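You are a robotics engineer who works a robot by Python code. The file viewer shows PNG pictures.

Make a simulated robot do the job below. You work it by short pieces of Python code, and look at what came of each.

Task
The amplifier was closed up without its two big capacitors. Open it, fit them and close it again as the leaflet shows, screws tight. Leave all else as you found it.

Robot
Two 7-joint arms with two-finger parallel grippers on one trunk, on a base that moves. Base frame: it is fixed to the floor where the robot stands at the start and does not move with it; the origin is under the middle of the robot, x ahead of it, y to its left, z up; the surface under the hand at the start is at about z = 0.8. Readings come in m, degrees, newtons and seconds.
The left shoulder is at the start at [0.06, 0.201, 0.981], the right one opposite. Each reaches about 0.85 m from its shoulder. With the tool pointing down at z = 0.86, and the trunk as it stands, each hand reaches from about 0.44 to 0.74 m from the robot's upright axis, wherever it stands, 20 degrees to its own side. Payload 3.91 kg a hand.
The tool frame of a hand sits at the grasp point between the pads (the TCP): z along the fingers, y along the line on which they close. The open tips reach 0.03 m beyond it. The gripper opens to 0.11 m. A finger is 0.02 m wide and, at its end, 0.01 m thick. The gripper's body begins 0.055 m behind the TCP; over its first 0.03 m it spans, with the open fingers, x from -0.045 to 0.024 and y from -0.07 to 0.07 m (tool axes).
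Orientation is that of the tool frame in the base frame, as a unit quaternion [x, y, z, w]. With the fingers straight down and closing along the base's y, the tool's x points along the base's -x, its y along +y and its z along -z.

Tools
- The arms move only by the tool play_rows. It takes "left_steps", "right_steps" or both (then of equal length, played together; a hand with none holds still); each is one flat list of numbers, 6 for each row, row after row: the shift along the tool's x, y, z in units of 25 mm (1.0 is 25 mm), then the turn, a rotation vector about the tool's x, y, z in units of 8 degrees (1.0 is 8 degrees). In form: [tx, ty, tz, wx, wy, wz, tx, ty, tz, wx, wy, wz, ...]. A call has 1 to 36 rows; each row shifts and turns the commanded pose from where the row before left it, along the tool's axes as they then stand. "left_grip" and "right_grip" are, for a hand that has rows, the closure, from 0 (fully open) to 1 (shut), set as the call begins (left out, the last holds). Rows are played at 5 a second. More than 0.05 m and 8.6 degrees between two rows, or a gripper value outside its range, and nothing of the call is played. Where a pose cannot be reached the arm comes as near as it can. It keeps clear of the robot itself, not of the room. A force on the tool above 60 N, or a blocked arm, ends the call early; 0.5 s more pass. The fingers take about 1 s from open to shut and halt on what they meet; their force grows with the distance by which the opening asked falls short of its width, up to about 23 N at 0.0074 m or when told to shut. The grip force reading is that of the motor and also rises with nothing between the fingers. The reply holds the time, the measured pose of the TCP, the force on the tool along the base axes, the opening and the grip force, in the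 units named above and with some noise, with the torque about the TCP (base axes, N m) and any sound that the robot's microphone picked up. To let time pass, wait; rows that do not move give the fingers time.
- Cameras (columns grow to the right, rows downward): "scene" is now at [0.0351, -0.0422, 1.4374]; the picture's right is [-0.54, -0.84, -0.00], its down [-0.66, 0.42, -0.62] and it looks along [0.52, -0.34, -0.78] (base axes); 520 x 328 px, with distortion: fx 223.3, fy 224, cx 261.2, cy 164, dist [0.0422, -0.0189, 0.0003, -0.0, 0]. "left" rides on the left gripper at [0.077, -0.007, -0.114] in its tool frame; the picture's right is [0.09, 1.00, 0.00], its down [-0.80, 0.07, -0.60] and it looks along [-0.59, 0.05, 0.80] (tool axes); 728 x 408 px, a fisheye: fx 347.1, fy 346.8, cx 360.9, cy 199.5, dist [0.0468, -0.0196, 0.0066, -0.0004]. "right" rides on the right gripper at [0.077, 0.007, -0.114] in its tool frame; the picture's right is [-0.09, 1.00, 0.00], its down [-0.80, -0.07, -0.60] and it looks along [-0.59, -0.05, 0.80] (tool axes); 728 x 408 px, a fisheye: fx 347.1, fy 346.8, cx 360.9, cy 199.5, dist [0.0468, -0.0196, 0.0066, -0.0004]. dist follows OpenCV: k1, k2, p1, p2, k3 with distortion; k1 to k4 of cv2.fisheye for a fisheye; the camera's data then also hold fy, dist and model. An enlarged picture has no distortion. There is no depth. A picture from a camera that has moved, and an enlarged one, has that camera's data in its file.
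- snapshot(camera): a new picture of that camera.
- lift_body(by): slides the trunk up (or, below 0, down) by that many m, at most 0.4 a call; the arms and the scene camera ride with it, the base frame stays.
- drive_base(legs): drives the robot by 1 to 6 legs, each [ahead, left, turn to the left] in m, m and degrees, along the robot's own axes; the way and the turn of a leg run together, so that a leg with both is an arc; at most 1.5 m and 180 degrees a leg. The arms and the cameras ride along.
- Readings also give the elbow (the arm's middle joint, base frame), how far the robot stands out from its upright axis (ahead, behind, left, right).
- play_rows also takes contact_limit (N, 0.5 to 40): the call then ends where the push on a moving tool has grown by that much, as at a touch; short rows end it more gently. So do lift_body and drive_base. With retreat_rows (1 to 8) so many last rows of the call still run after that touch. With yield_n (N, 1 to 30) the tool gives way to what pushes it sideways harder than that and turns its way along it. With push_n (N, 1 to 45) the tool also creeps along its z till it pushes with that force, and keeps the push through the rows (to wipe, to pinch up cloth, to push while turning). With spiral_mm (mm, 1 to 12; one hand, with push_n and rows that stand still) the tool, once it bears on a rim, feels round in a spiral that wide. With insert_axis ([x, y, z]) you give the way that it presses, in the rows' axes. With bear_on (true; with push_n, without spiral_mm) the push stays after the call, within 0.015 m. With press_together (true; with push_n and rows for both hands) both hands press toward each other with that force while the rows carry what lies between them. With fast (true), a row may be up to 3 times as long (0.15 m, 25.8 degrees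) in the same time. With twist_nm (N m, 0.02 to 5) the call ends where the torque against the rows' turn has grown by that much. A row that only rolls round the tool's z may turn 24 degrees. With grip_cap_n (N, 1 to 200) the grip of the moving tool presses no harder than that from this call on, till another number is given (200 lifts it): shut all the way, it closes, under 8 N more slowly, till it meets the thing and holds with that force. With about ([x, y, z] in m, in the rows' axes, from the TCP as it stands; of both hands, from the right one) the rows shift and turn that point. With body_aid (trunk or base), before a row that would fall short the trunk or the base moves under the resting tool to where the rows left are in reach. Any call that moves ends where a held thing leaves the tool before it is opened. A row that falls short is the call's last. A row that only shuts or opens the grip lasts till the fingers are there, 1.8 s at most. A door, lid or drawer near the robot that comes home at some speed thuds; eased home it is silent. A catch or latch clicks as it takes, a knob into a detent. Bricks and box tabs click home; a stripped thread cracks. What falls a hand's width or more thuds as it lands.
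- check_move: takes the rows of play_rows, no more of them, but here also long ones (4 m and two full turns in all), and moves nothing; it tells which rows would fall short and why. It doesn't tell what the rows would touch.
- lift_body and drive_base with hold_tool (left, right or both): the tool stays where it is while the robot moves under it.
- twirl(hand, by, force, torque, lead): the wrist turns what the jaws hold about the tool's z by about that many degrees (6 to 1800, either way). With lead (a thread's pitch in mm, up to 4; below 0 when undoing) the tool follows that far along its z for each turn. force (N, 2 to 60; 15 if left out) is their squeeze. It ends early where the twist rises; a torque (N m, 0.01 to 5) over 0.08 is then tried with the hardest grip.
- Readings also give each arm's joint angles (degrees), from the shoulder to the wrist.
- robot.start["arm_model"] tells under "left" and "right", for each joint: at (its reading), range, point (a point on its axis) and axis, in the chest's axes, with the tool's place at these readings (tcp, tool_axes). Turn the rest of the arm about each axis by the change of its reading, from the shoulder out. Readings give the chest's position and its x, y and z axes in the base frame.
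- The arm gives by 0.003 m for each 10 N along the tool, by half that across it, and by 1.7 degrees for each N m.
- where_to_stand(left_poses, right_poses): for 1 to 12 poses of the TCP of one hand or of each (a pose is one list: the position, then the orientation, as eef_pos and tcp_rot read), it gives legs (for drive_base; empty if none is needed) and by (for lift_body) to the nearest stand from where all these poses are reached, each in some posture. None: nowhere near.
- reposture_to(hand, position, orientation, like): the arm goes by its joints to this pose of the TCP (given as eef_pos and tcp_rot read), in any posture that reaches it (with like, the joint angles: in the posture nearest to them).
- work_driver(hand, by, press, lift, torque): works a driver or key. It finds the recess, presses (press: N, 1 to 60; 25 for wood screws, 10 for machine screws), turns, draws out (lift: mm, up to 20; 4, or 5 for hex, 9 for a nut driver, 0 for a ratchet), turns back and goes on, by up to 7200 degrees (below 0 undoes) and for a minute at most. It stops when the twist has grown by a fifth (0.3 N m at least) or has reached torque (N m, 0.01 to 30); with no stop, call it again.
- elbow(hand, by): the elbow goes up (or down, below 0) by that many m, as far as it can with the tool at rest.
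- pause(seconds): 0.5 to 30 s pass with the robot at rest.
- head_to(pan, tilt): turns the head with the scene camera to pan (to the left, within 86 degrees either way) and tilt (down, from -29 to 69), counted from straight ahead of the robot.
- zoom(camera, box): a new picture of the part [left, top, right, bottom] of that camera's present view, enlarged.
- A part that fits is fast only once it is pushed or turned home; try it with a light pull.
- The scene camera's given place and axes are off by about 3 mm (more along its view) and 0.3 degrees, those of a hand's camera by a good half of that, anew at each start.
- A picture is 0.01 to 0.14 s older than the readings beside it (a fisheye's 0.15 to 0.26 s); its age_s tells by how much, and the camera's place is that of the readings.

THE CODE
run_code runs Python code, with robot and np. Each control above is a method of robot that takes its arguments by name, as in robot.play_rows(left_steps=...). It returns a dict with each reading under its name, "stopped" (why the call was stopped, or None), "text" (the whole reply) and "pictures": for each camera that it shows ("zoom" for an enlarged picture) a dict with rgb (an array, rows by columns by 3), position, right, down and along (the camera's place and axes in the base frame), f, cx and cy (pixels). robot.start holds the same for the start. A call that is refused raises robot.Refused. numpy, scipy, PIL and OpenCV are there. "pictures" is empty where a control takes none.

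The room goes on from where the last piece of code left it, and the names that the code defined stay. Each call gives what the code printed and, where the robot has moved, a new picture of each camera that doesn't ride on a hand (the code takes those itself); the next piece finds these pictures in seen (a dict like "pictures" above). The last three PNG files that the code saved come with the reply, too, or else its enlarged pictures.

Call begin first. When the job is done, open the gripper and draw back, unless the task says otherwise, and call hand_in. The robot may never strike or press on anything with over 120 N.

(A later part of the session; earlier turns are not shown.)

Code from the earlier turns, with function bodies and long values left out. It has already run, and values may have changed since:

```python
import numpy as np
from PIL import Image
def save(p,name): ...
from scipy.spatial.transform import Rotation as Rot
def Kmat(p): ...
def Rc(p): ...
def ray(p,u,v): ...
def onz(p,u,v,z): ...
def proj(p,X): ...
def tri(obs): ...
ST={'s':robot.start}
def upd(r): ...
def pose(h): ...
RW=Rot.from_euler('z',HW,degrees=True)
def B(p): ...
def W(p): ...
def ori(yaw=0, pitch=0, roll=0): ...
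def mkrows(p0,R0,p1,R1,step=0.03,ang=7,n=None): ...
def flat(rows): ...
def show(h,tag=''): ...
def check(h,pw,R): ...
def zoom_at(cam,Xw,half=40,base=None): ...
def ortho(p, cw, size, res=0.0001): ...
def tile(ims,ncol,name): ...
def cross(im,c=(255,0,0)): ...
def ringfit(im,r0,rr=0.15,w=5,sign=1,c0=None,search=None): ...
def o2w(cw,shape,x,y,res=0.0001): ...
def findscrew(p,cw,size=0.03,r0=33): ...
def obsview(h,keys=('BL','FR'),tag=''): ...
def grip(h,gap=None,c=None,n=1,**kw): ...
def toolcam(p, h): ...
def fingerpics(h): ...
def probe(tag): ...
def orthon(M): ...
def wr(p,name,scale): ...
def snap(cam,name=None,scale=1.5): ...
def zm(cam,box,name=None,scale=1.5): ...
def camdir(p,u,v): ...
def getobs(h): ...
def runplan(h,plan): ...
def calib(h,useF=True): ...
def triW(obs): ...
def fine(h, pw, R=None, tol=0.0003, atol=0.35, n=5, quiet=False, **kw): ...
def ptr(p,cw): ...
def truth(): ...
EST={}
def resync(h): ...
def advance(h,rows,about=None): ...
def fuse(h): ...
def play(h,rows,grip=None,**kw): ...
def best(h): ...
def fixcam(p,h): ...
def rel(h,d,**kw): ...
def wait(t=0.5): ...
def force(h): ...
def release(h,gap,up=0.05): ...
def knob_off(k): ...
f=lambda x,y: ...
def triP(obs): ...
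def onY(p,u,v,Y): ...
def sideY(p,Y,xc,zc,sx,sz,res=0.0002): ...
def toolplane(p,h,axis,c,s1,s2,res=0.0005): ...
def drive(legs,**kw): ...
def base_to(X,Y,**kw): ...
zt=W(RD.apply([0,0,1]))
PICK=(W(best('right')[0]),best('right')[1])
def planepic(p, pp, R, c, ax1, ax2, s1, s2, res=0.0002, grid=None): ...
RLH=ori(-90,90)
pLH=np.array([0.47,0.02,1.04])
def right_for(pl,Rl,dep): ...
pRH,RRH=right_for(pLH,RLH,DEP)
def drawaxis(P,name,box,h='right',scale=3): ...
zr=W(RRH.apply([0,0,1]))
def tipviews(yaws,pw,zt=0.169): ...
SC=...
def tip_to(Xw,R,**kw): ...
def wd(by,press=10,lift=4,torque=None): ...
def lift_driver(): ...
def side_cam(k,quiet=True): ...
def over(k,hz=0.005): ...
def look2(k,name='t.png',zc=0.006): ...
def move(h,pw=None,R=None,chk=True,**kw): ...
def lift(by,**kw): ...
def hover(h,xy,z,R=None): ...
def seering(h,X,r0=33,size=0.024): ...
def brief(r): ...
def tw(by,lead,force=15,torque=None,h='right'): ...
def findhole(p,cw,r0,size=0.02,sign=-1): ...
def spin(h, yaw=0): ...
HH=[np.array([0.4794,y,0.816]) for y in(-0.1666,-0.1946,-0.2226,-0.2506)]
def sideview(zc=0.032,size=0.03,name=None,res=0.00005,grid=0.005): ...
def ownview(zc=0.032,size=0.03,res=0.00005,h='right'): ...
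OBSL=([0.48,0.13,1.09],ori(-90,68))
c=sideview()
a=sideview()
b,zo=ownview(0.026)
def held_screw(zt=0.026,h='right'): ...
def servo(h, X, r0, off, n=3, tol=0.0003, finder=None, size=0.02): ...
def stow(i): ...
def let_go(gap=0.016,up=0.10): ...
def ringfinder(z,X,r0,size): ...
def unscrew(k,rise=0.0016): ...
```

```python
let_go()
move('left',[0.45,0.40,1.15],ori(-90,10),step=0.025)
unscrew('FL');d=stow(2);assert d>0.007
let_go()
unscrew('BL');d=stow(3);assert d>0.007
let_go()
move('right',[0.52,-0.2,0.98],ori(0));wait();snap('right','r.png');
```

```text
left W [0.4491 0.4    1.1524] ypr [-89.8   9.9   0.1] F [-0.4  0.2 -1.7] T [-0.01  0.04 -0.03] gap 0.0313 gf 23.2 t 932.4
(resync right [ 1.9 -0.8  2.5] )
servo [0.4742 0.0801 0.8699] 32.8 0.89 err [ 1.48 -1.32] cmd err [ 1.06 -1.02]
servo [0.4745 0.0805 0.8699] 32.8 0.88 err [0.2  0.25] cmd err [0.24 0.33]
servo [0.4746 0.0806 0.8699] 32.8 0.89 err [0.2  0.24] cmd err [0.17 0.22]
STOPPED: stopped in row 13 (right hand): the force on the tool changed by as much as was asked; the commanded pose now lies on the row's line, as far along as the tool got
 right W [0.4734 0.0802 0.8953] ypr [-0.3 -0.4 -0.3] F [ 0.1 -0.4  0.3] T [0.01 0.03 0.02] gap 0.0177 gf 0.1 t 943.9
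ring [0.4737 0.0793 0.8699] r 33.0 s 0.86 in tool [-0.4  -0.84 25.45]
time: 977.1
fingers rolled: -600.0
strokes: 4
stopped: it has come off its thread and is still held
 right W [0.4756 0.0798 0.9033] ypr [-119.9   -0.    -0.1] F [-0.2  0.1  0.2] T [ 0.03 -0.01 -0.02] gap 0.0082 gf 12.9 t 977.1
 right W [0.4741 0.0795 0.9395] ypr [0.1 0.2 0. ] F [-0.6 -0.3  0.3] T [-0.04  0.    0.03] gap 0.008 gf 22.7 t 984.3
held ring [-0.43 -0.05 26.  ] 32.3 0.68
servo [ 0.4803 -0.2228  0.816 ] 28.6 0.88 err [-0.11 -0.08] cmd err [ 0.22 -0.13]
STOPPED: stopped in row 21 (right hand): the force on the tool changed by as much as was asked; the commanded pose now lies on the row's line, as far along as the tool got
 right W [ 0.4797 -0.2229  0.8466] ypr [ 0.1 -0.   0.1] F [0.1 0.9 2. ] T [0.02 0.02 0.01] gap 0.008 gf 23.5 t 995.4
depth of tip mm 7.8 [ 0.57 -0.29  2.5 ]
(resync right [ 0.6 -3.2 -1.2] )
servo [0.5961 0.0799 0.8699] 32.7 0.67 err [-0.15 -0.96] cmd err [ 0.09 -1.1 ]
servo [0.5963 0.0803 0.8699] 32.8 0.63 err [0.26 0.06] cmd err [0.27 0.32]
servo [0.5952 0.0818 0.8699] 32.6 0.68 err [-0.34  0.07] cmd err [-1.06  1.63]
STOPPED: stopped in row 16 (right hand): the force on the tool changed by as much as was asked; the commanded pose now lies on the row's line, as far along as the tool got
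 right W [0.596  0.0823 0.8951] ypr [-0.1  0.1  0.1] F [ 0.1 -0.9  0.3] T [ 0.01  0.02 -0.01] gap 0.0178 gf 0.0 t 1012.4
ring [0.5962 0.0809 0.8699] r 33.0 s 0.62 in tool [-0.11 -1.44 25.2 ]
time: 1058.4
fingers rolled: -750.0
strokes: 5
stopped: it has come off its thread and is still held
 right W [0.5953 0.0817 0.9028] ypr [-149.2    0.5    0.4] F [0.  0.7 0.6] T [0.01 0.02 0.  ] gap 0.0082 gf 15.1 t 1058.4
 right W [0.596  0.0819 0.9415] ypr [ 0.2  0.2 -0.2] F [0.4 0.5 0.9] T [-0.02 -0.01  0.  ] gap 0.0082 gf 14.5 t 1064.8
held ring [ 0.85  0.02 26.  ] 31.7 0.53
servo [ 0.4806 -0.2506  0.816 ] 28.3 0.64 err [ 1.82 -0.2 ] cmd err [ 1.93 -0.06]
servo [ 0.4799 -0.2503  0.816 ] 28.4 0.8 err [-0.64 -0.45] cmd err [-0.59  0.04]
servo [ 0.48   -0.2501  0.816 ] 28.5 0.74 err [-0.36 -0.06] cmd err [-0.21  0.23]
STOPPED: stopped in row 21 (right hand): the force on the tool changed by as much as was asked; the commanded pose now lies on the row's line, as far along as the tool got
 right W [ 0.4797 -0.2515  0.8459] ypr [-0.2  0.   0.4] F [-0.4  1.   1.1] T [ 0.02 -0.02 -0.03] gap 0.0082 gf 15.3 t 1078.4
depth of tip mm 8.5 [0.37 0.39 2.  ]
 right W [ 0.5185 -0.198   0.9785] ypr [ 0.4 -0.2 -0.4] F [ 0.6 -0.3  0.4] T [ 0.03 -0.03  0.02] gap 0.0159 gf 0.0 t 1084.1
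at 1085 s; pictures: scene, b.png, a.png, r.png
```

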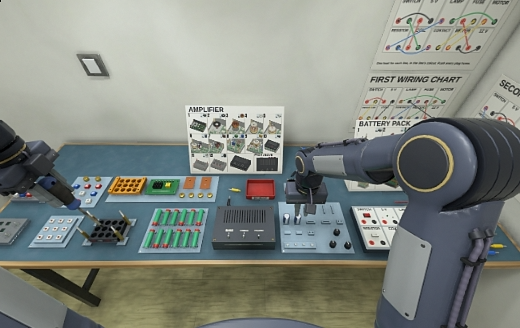

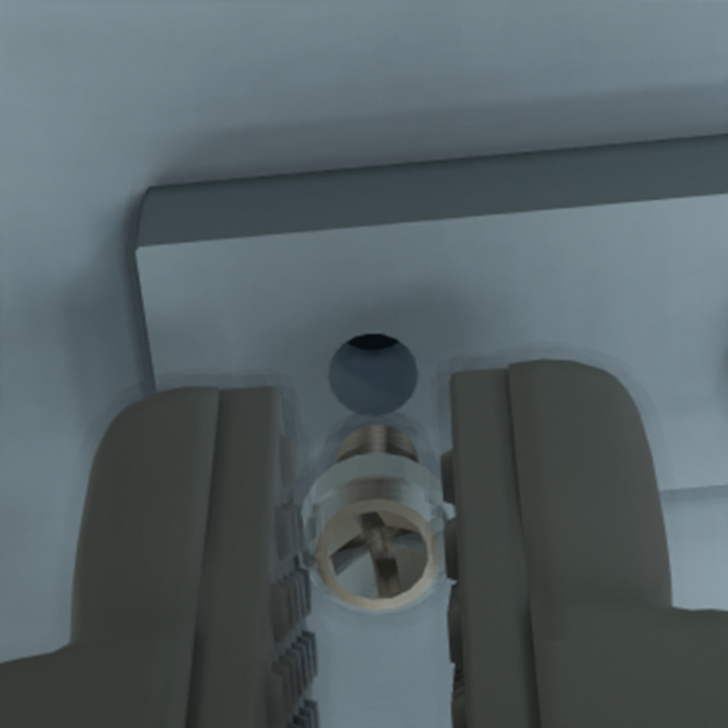

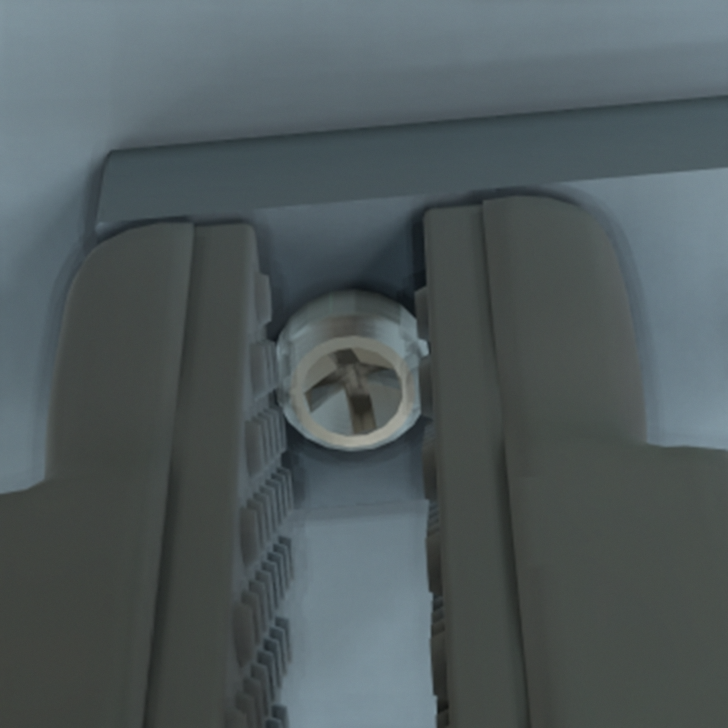

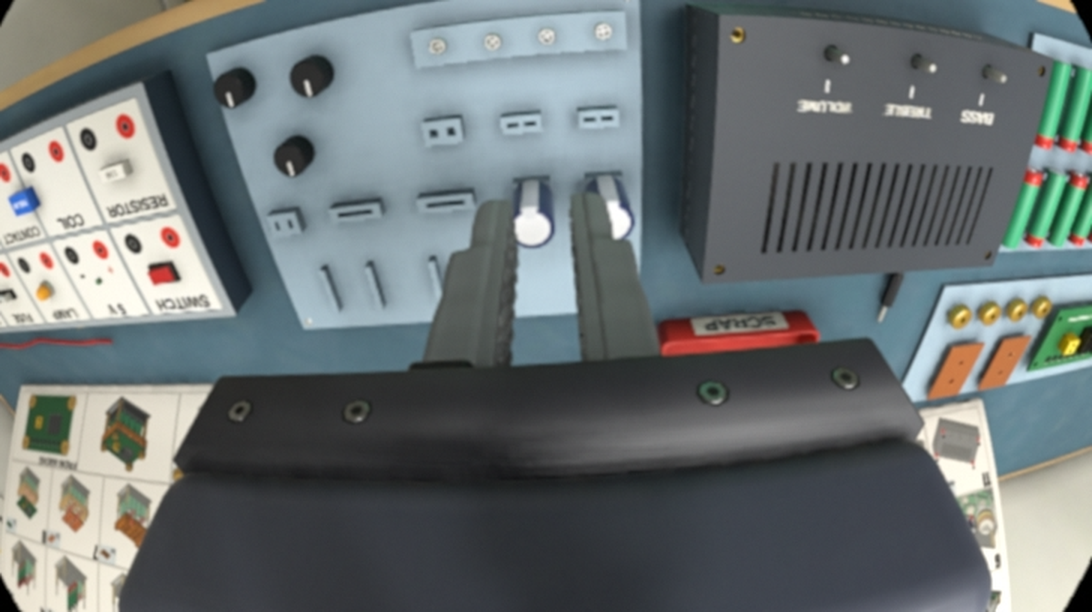

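```python
move('right',[0.50,-0.28,1.12],ori(0),grip=1-0.05/0.11)
base_to(0.0,0.0);lift(-0.08)
def take_from_left():
    move('left',pLH+[0,0.15,0.06],RLH,step=0.025,ang=6);move('left',pLH+[0,0.02,0],RLH,quiet=True);move('left',pLH+[0,0.01,0],RLH,quiet=True);move('left',pLH,RLH)
    move('right',[0.47,-0.2,1.16],ori(-45,10),grip=1-0.05/0.11,quiet=True)
    move('right',pRH-0.07*zr,RRH,quiet=True);move('right',pRH-0.05*zr,RRH,quiet=True);move('right',pRH-0.04*zr,RRH)
    wait();P=snap('right');pl,Rl=best('left');z=zoom_at('right',W(pl+Rl.apply([0,0,0.07])),110,P)
    return planepic(z,pl,Rl,[0,0,0.06],[0,1,0],[0,0,1],0.08,0.16,grid=0.02)
im=take_from_left();Image.fromarray(im).save('t.png');zm('scene',[200,120,340,200],'c.png');print(ST['s']['left_joint angles'],ST['s']['right_joint angles'])
```

```text
right W [ 0.5003 -0.2818  1.1185] ypr [ 0.2 -0.2 -0.3] F [-0.5 -0.1 -0.6] T [ 0.   -0.01  0.05] gap 0.05 gf 0.1 t 1086.2
base W [0.0021 0.0043] hd 0.2 out [0.476, 0.287, 0.595, 0.336]
chest z 1.0225 [-0.466, 0.124] None
 left W [0.4707 0.1694 1.0999] ypr [-32.7  89.9 -57.1] F [ 0.  -0.3 -1. ] T [ 0.03  0.   -0.04] gap 0.0313 gf 23.2 t 1092.6
 left W [0.47   0.0208 1.0401] ypr [-51.1  89.7 -38.6] F [-0.5  0.1 -0.3] T [ 0.01 -0.    0.  ] gap 0.0313 gf 23.3 t 1096.0
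 right W [ 0.4704 -0.0133  1.1022] ypr [-90.1  18.6  -0.1] F [ 0.1  0.6 -0.3] T [-0.01 -0.03  0.03] gap 0.05 gf 0.1 t 1102.3
[3.8, 37.9, 3.0, 103.1, 74.7, 73.9, -139.0] [-53.5, 42.9, -27.6, 65.1, -14.8, 95.6, 120.6]
at 1103 s; pictures: scene, t.png, c.png
```

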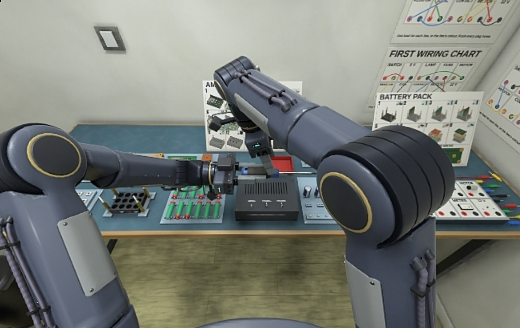

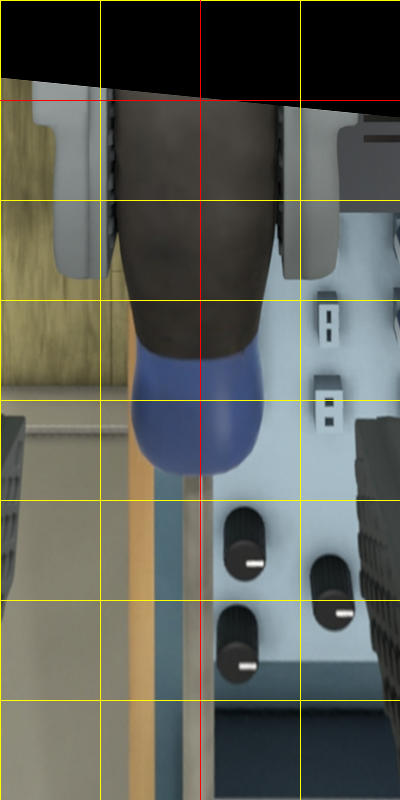

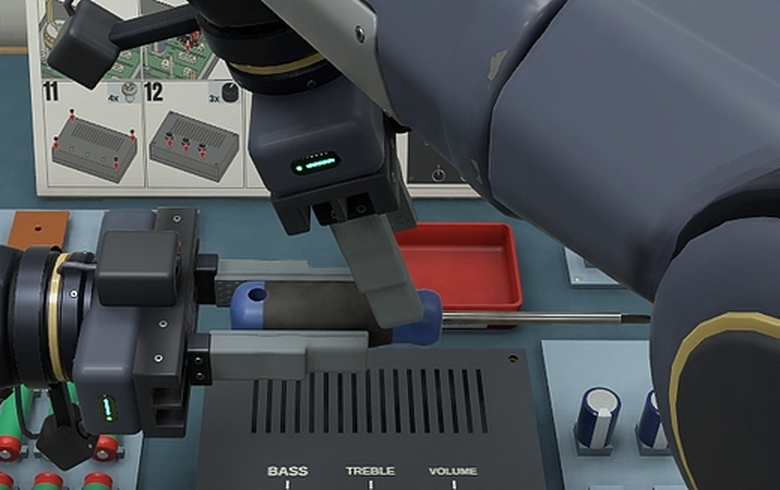

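```python
def finish_take():
    r=move('right',pRH,RRH,step=0.006,contact_limit=3);assert not r['stopped']
    grip('right',c=1);wait();show('right');assert 0.022<ST['s']['right_finger_gap']<0.03
    grip('left',0.05);wait();r=move('left',pLH+[0,0.08,0],RLH,step=0.008,contact_limit=3);assert not r['stopped']
    move('left',[0.44,0.25,1.08],ori(-90,60),quiet=True)
    move('right',[0.47,-0.12,1.03],ori(0,15),step=0.02,ang=6)
    move('left',[0.48,0.06,1.07],ori(-90,50),grip=0,quiet=True);wait()
    P=snap('left');pp,R=best('right');z=zoom_at('left',W(pp+R.apply([0,0,0.025])),140,P)
    Image.fromarray(planepic(z,pp,R,[-0.01,0,0.025],[1,0,0],[0,0,1],0.26,0.12,grid=0.05)).save('t.png')
    move('left',[0.40,0.25,1.08],ori(-90,50),quiet=True)
finish_take()
move('right',[0.55,-0.33,1.0],ori(0,15),step=0.025)
base_to(0.12,0)
move('right',PICK[0]-0.07*zt+[-0.01,0.008,0],PICK[1],step=0.02);wait();snap('right','r.png');
```

```text
right W [ 0.4692 -0.0263  1.066 ] ypr [-90.   18.8  -0. ] F [ 1.   0.7 -0.1] T [-0.01  0.    0.02] gap 0.05 gf 0.1 t 1104.9
 right W [ 0.4696 -0.0263  1.0661] ypr [-90.1  18.7  -0.1] F [2.8 0.1 1. ] T [-0.01 -0.07 -0.01] gap 0.0256 gf 23.1 t 1106.6
 left W [0.4698 0.1007 1.0385] ypr [  68.5   89.6 -158.5] F [-0.   0.1  1. ] T [-0.03 -0.    0.  ] gap 0.0506 gf 0.0 t 1112.3
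 right W [ 0.469  -0.1195  1.0302] ypr [ 0.  15.   0.1] F [-0.4 -0.2  0.5] T [-0.01 -0.   -0.04] gap 0.0256 gf 23.0 t 1117.9
 right W [ 0.5484 -0.3318  1.0009] ypr [-0.1 15.1  0.2] F [ 0.3 -0.3  0.3] T [ 0.01  0.02 -0.01] gap 0.0256 gf 22.6 t 1124.5
base W [ 0.1215 -0.    ] hd -0.1 out [0.574, 0.287, 0.462, 0.394]
 right W [ 0.7507 -0.3761  0.9037] ypr [ 1.4 15.2 -3.3] F [-0.7  0.3  0.3] T [-0.01  0.02  0.03] gap 0.0256 gf 23.6 t 1128.5
at 1129 s; pictures: scene, t.png, r.png
```

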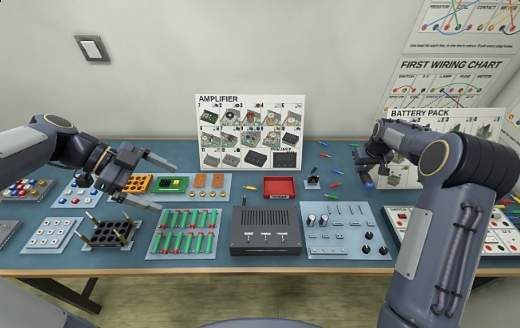

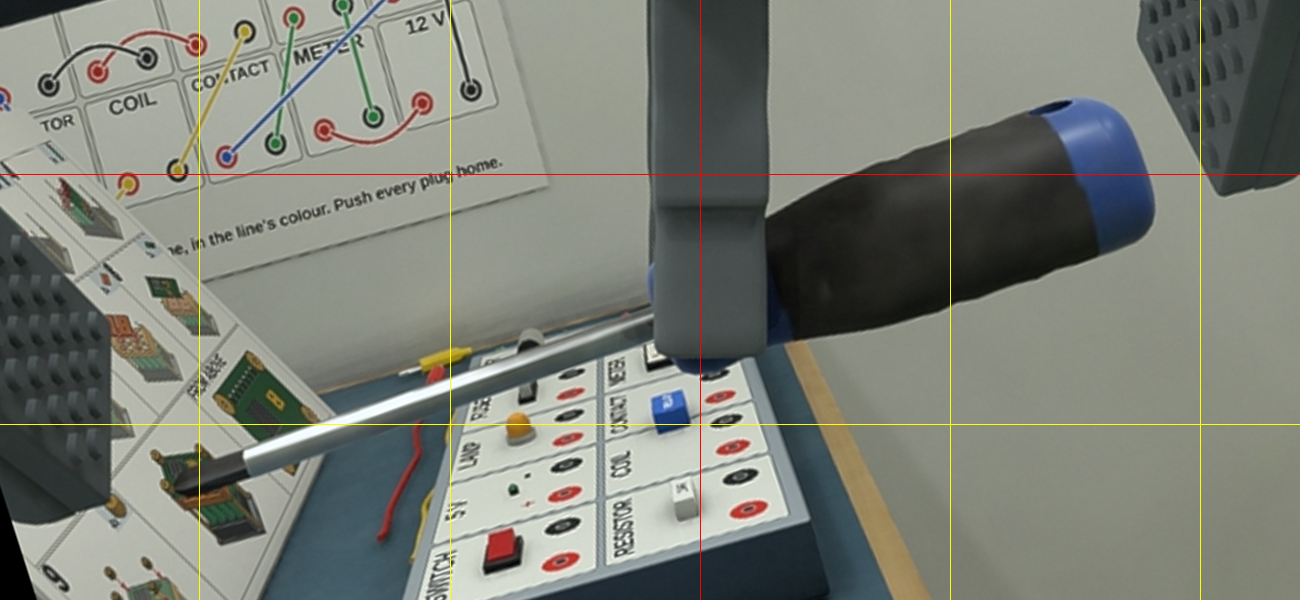

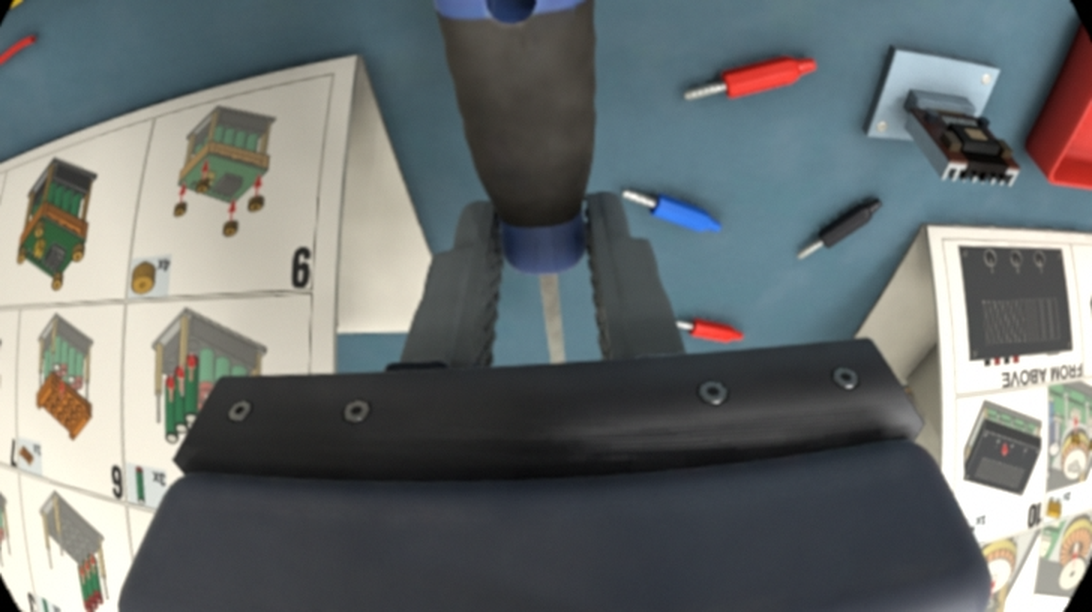

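```python
def lay_driver():
    p=PICK[0]+[0,0.002,0]
    move('right',p+[-0.004,0.001,0.02],PICK[1],step=0.01,contact_limit=4)
    r=move('right',p+[0,0,-0.004],PICK[1],step=0.001,contact_limit=2.5);assert r['stopped'];print(force('right'))
    pk=best('right');grip('right',0.032);wait();grip('right',0.038);wait()
    rel('right',-0.025*zt,step=0.006,contact_limit=3,quiet=True);rel('right',-0.045*zt+[-0.01,0.008,0],step=0.015,quiet=True)
    move('right',[0.72,-0.378,0.93],ori(0,15,-3),grip=1-0.05/0.11);wait()
    P=snap('right','r.png');z=zoom_at('right',[0.75,-0.385,0.815],100,P)
    Image.fromarray(cross(ortho(z,[0.785,-0.39,0.816],(0.24,0.16),0.0003))).save('t.png')
    move('right',[0.55,-0.3,1.02],ori(0,10));return pk
lay_driver();
```

```text
right W [ 0.7729 -0.3863  0.8563] ypr [ 0.8 15.  -3.3] F [ 0.7 -0.2 -0.6] T [ 0.    0.   -0.03] gap 0.0256 gf 22.7 t 1131.7
STOPPED: stopped in row 23 (right hand): the force on the tool changed by as much as was asked; the commanded pose now lies on the row's line, as far along as the tool got
 right W [ 0.7767 -0.3874  0.8374] ypr [ 0.8 15.  -3.3] F [ 1.3  0.8 -0.3] T [-0.04  0.01  0.  ] gap 0.0256 gf 22.6 t 1136.9
[-0.17  0.36 -0.1 ]
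 right W [ 0.7185 -0.3783  0.9287] ypr [ 0.4 14.9 -3.3] F [-0.8  0.2  0.1] T [ 0.01  0.02 -0.03] gap 0.0505 gf 0.0 t 1143.7
 right W [ 0.549 -0.3    1.02 ] ypr [-0.  10.3 -0.2] F [-0.1 -0.6  0.6] T [ 0.03 -0.01 -0.01] gap 0.0505 gf 0.0 t 1146.1
at 1146 s; pictures: scene, r.png, t.png
```

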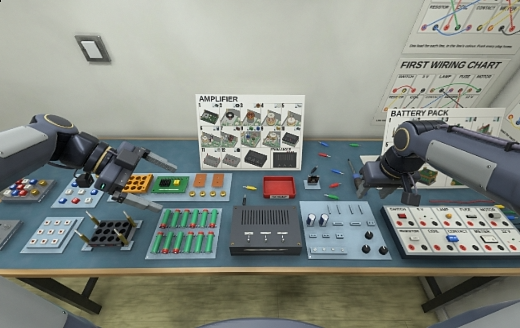

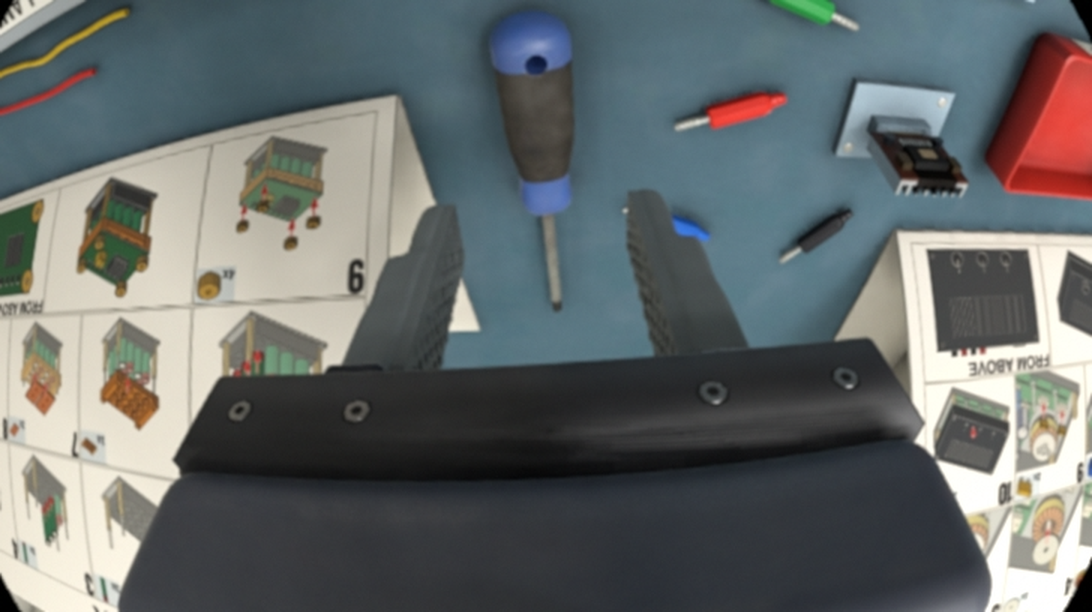

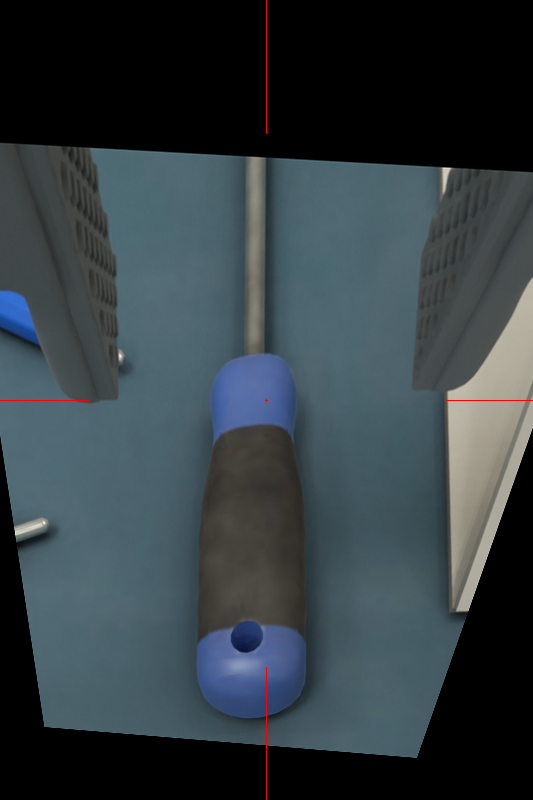

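```python
LEAN=Rot.from_rotvec(B([0,-1,0])*np.radians(20))
CR=LEAN*ori(90,12);CL=LEAN*ori(-90,12);print(W(CR.apply([0,0,1])),W(CL.apply([0,0,1])),W(CR.apply([1,0,0])),W(CL.apply([1,0,0])))
move('right',[0.62,-0.14,1.02],CR,grip=1-0.05/0.11);move('left',[0.62,0.14,1.02],CL,grip=1-0.05/0.11)
print(ST['s']['left_joint angles'],ST['s']['right_joint angles'])
base_to(0.10,0.50);base_to(0.18,0.52)
upd(robot.head_to(pan=0,tilt=50))
check('right',[0.885,0.52-0.12,0.87],CR);check('left',[0.885,0.52+0.12,0.87],CL)
S6=snap('scene');Image.fromarray(ortho(S6,[0.8,0.52,0.801],(0.6,0.9),0.001)).save('t.png')
```

```text
[ 0.3345  0.2079 -0.9192] [ 0.3345 -0.2079 -0.9192] [ 0.0711 -0.9781 -0.1954] [ 0.0711  0.9781 -0.1954]
 right W [ 0.6193 -0.1403  1.0194] ypr [ 94.3  11.6 -20.1] F [-0.5 -0.3  0. ] T [0. 0. 0.] gap 0.0505 gf 0.0 t 1149.3
 left W [0.6172 0.1405 1.0196] ypr [-94.1  11.6  20.5] F [1.1 0.3 0.4] T [ 0.02 -0.    0.  ] gap 0.0504 gf 0.0 t 1151.4
[-20.1, 17.6, -9.1, 102.0, -11.2, 43.1, -76.8] [-9.2, 17.5, 3.8, 101.6, -17.1, 44.2, -72.6]
base W [0.1001 0.5036] hd -0.3 out [0.54, 0.287, 0.345, 0.364]
base W [0.182  0.5213] hd 0.6 out [0.541, 0.287, 0.344, 0.366]
every row is in reach
every row is in reach
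at 1157 s; pictures: scene, t.png
```

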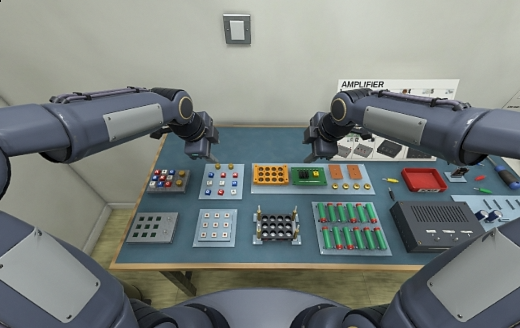

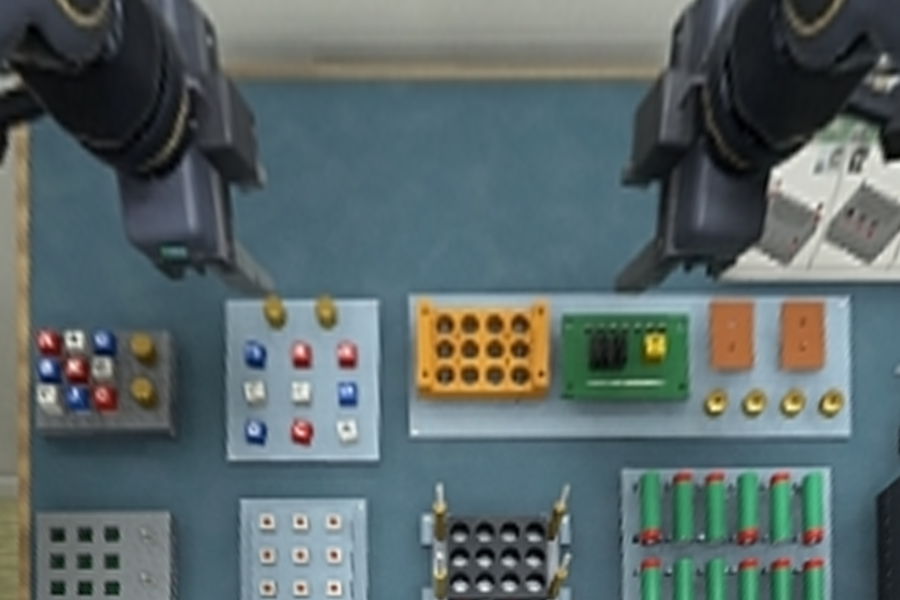

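```python
base_to(0.10,0.45);base_to(0.0,-0.015)
CC=np.array([0.5353,-0.0152]);CT=np.array([-0.01,0,0.0306])
def cpose(h,c,z,half):
    R=CR if h=='right' else CL;s=-1 if h=='right' else 1
    return np.array([c[0],c[1]+s*half,z])-W(R.apply(CT)),R
for h in('right','left'): move(h,*cpose(h,CC,0.90,0.115),grip=1-0.045/0.11)
wait();Pr=snap('right','r.png');Pl=snap('left','l.png')
zr_=zoom_at('right',[0.535,-0.119,0.84],170,Pr);zl_=zoom_at('left',[0.535,0.089,0.84],170,Pl)
I=Rot.identity()
tile([planepic(zr_,B([0,-0.119,0.8]),RW,[0.535,0,0.04],[1,0,0],[0,0,-1],0.18,0.09,0.00015,grid=0.02),planepic(zl_,B([0,0.0887,0.8]),RW,[0.535,0,0.04],[1,0,0],[0,0,-1],0.18,0.09,0.00015,grid=0.02)],1,'t.png');
```

```text
base W [0.0988 0.4503] hd -0.4 out [0.54, 0.287, 0.344, 0.366]
base W [ 0.0059 -0.0111] hd 0.2 out [0.541, 0.287, 0.344, 0.366]
 right W [ 0.5255 -0.1471  0.9275] ypr [ 94.5  11.6 -20.5] F [-0.8  0.3 -0.1] T [0.   0.02 0.03] gap 0.0454 gf 0.0 t 1162.6
 left W [0.5268 0.1186 0.9277] ypr [-94.2  11.4  20.6] F [-0.6 -0.3  0.4] T [-0.04  0.   -0.04] gap 0.0451 gf 0.0 t 1164.0
at 1165 s; pictures: scene, r.png, l.png, t.png
```

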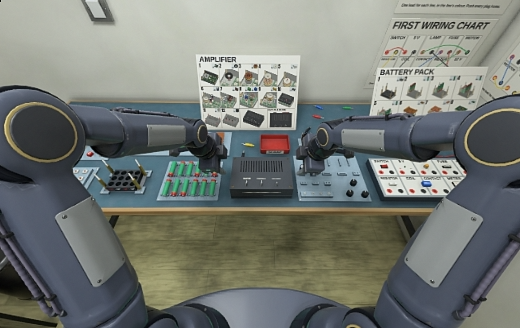

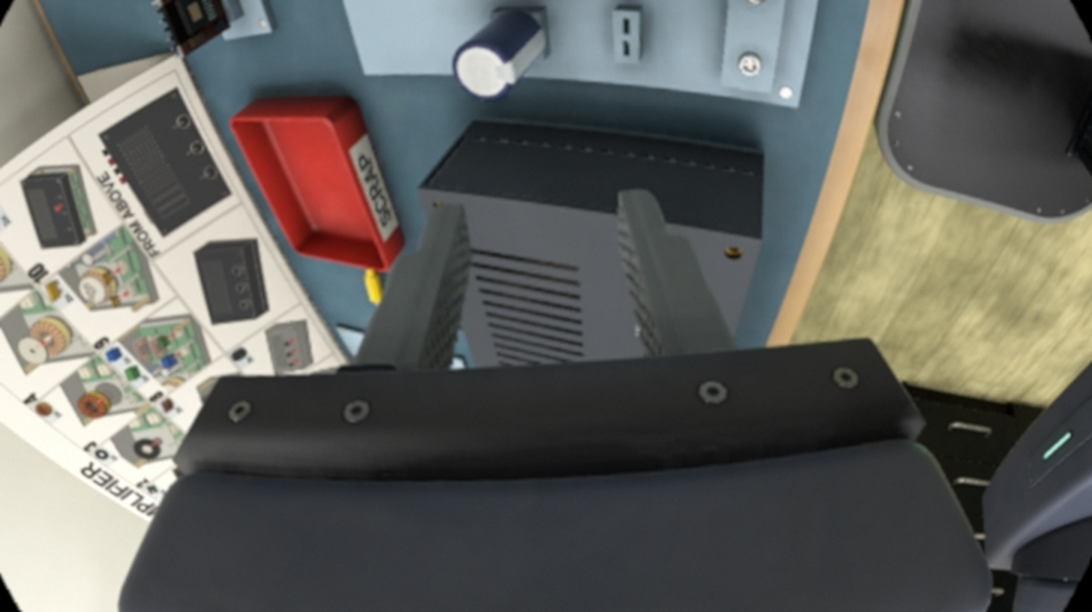

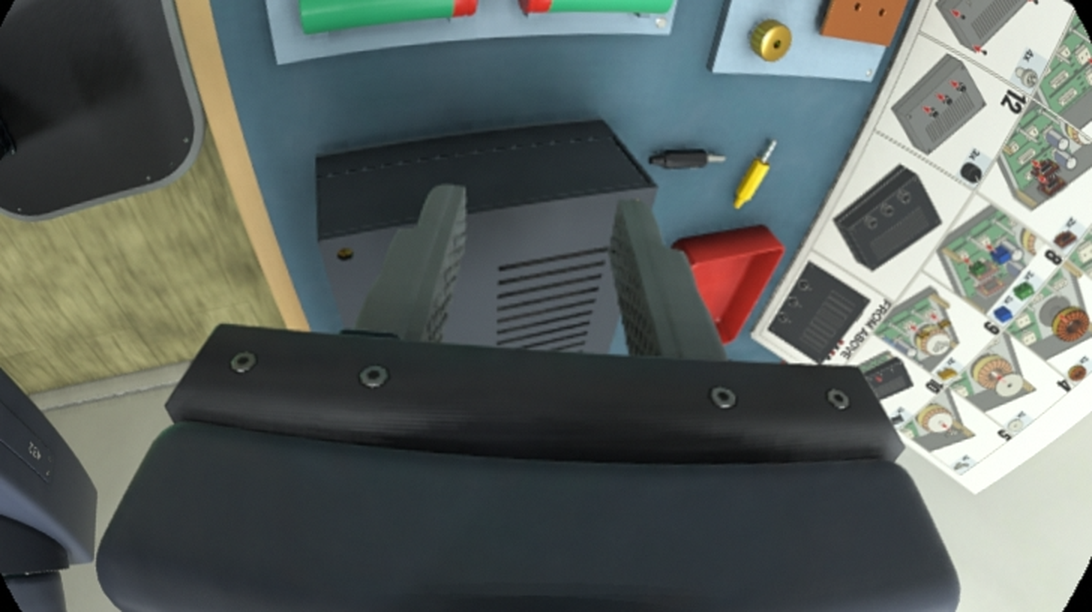

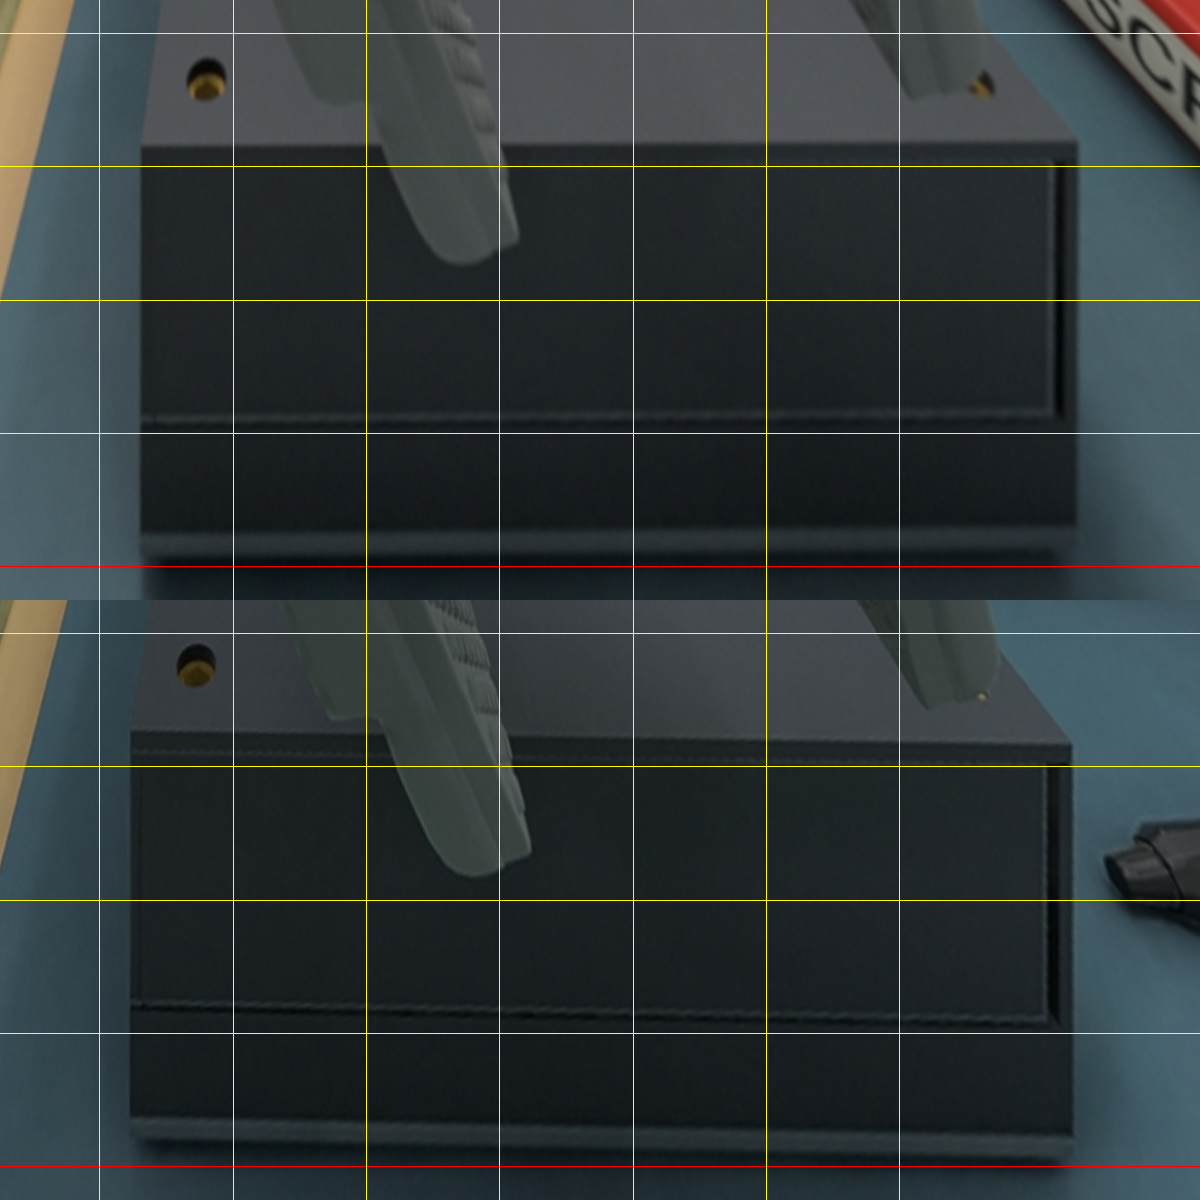

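```python
def play2(rl,rr,**kw):
    r=upd(robot.play_rows(left_steps=flat(rl),right_steps=flat(rr),**kw))
    if r['stopped']: print('STOPPED:',r['stopped'])
    for h,rows in(('left',rl),('right',rr)):
        if r['stopped'] or 'push_n' in kw: resync(h)
        else: advance(h,rows);fuse(h)
    for ln in r['text'].split('\n'):
        if any(w in ln.lower() for w in('sound','heard','click','thud','crack','short')): print('  >>',ln)
    return r
def rel2(dl,dr=None,step=0.005,**kw):
    dr=dl if dr is None else dr;n=max(1,int(np.ceil(max(np.linalg.norm(dl),np.linalg.norm(dr))/step)));R_={}
    for h,d in(('left',dl),('right',dr)):
        p,R,_=EST[h];R_[h]=mkrows(p,R,p+B(d),R,n=n)
    for i in range(0,n,36):
        r=play2(R_['left'][i:i+36],R_['right'][i:i+36],**kw)
        if r['stopped']: break
    return r
def f2(tag=''):
    wait();s=ST['s'];cl=W(pose('left')[0]+pose('left')[1].apply(CT));cr=W(pose('right')[0]+pose('right')[1].apply(CT))
    print(tag,'L',cl,np.round(W(s['left_force']),1),np.round(W(s['left_ft_torque']),2),'R',cr,np.round(W(s['right_force']),1),np.round(W(s['right_ft_torque']),2),'span',round(cl[1]-cr[1],4));return W(s['left_force']),W(s['right_force'])
CG=np.array([0.524,-0.0152])
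for h in('right','left'):
    move(h,*cpose(h,CG,0.89,0.112),quiet=True);r=move(h,*cpose(h,CG,0.8445,0.112),step=0.006,contact_limit=3);assert not r['stopped']
f2()
rel2([0,-0.006,0],[0,0.006,0],step=0.002);f2()
for i in range(10):
    rel2([0,-0.0007,0],[0,0.0007,0]);fl,fr=f2(i)
    if min(fl[1],-fr[1])>8 or max(fl[1],-fr[1])>14: break
snap('right','r.png');snap('left','l.png');
```

```text
right W [ 0.5155 -0.1435  0.8711] ypr [ 94.   11.  -20.4] F [-0.   1.  -0.4] T [-0.01 -0.06  0.  ] gap 0.0454 gf 0.1 t 1167.3
 left W [0.5134 0.1127 0.8689] ypr [-94.2  11.1  20.4] F [0.1 0.  0.3] T [-0.03 -0.03  0.  ] gap 0.0451 gf 0.1 t 1170.3
 L [0.5228 0.0966 0.8429] [ 0.7  0.4 -0.9] [-0.03  0.01 -0.01] R [ 0.525  -0.1275  0.8452] [ 0.3 -0.1 -1.1] [0.01 0.   0.01] span 0.2241
 L [0.5222 0.0901 0.8429] [-0.1 -0.3  0.3] [0.03 0.   0.02] R [ 0.5238 -0.1211  0.8447] [-0.7 -0.2  0.6] [ 0.01 -0.02  0.  ] span 0.2112
0 L [0.5224 0.0893 0.8445] [1.4 0.3 0. ] [-0.01  0.02  0.03] R [ 0.5239 -0.1211  0.8447] [-0.5  0.1 -0.8] [-0.04 -0.01 -0.02] span 0.2104
1 L [0.5224 0.0893 0.8445] [-0.5  0.8 -0.4] [-0.   -0.01  0.01] R [ 0.5238 -0.1205  0.845 ] [ 0.8 -1.  -0.9] [-0.03 -0.    0.03] span 0.2098
2 L [0.5226 0.0893 0.844 ] [ 0.2  2.6 -0.3] [ 0.06 -0.02  0.12] R [ 0.5244 -0.1207  0.8445] [ 0.9 -2.5  0.2] [-0.14  0.    0.01] span 0.2101
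3 L [0.5225 0.0894 0.8442] [1.4 6.  0.5] [0.16 0.01 0.02] R [ 0.5243 -0.1204  0.8447] [ 0.5 -5.7  0.7] [-0.2  -0.    0.05] span 0.2099
4 L [0.5227 0.0894 0.8443] [0.8 7.  0.3] [0.17 0.03 0.05] R [ 0.5242 -0.1205  0.8447] [-0.5 -5.3  0.9] [-0.13 -0.01  0.02] span 0.2099
5 L [0.5225 0.0895 0.8443] [-0.   7.3 -0.4] [0.23 0.04 0.07] R [ 0.5227 -0.1203  0.845 ] [-0.3 -6.6  1. ] [-0.2   0.01  0.01] span 0.2098
6 L [0.5225 0.0895 0.8443] [-0.2  8.2 -0.2] [ 0.21 -0.01  0.04] R [ 0.5226 -0.1204  0.845 ] [ 0.6 -8.9 -0.4] [-0.24 -0.03  0.02] span 0.2099
at 1179 s; pictures: scene, r.png, l.png
```

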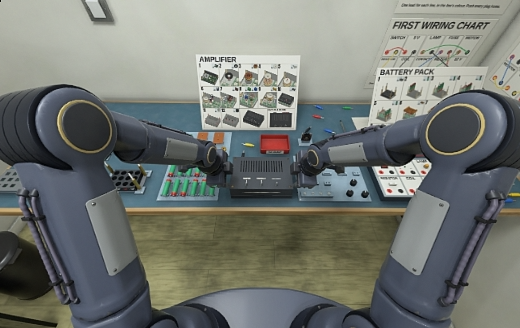

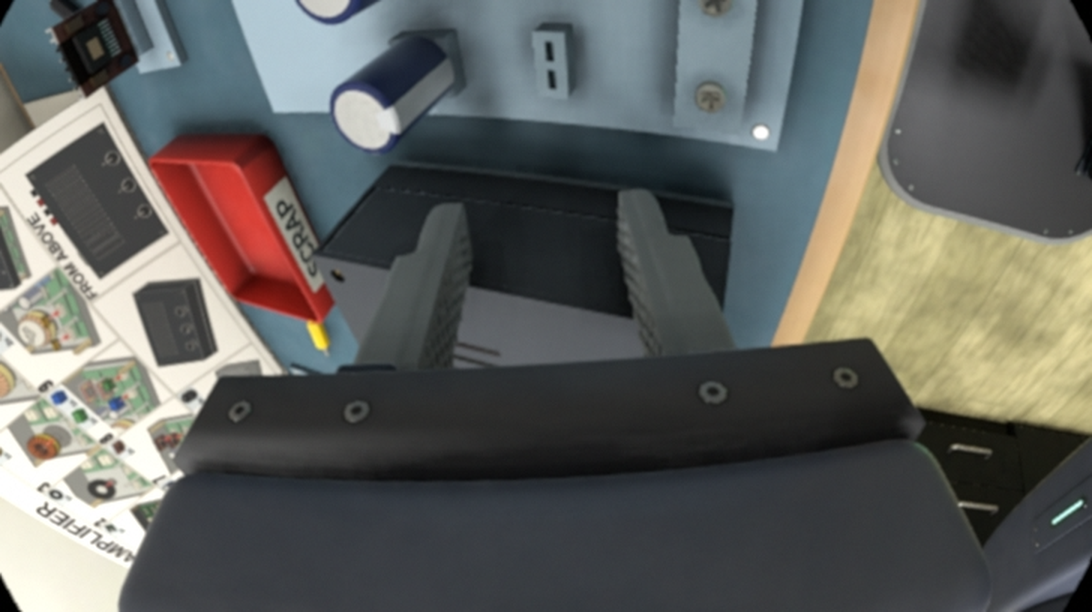

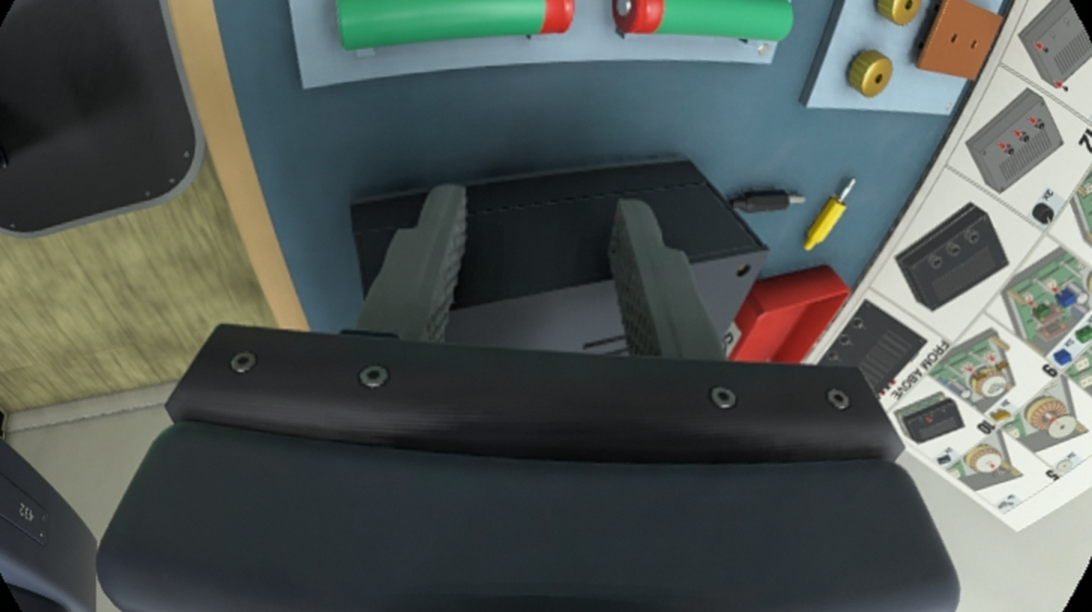

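```python
HOLD={'on':True}
_fuse=fuse
def fuse(h):
    if not HOLD['on']: _fuse(h)
for i in range(8):
    rel2([0,-0.0007,0],[0,0.0007,0]);fl,fr=f2(i)
    if (fl[1]-fr[1])/2>15: break
SEAT=[(W(EST[h][0]),W(pose(h)[0])) for h in('left','right')];print(SEAT)
for i in range(4):
    rel2([0,0,0.0015]);f2('up')
snap('right','r.png');zm('scene',[215,150,310,210],'a.png');
```

```text
0 L [0.5224 0.0895 0.8443] [-0.3  9.6  0.4] [ 0.27 -0.02  0.02] R [ 0.5227 -0.1203  0.8449] [ 0.1 -9.5 -0.7] [-0.27 -0.03  0.04] span 0.2098
1 L [0.523  0.0894 0.8441] [ 0.2 10.7  0.9] [0.32 0.   0.06] R [ 0.5226 -0.1203  0.8448] [ -0.4 -10.2   0.5] [-0.31  0.    0.02] span 0.2097
2 L [0.523  0.0895 0.8441] [ 0.9 11.8  0.1] [ 0.31 -0.03  0.06] R [ 0.5249 -0.119   0.8443] [ -0.9 -11.5  -1.2] [-0.34 -0.   -0.06] span 0.2085
3 L [0.5229 0.0897 0.844 ] [-0.1 12.7  0. ] [ 0.36 -0.    0.06] R [ 0.5242 -0.1202  0.8439] [  0.4 -14.3   0.1] [-0.39  0.02 -0.02] span 0.2099
4 L [0.5229 0.0897 0.8438] [-0.1 15.9 -0.2] [0.42 0.02 0.02] R [ 0.5242 -0.1202  0.844 ] [  0.3 -14.4   0.3] [-0.43  0.01 -0.05] span 0.2099
[(array([0.5133, 0.0984, 0.8703]), array([0.5133, 0.1052, 0.8703])), (array([ 0.5146, -0.1295,  0.8709]), array([ 0.5146, -0.1357,  0.8705]))]
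up L [0.5223 0.0895 0.8452] [ 0.9 16.9  0.1] [0.49 0.   0.1 ] R [ 0.523  -0.1195  0.8449] [ -0.1 -15.3   0.3] [-0.5  -0.01 -0.07] span 0.2089
up L [0.5207 0.0906 0.8483] [ 0.2 15.7 -1.2] [0.45 0.03 0.07] R [ 0.5234 -0.1204  0.8456] [ -0.5 -17.3   0.5] [-0.45 -0.04 -0.07] span 0.211
up L [0.5216 0.0906 0.8487] [-0.3 17.6  0.7] [0.5  0.02 0.09] R [ 0.5234 -0.1201  0.8475] [  0.3 -16.6  -0.6] [-0.53 -0.04 -0.03] span 0.2107
up L [0.5231 0.0886 0.851 ] [-0.9 17.2 -1. ] [ 0.51 -0.    0.08] R [ 0.5219 -0.12    0.8504] [  0.9 -16.8  -0.1] [-0.53  0.01 -0.08] span 0.2086
at 1188 s; pictures: scene, r.png, a.png
```

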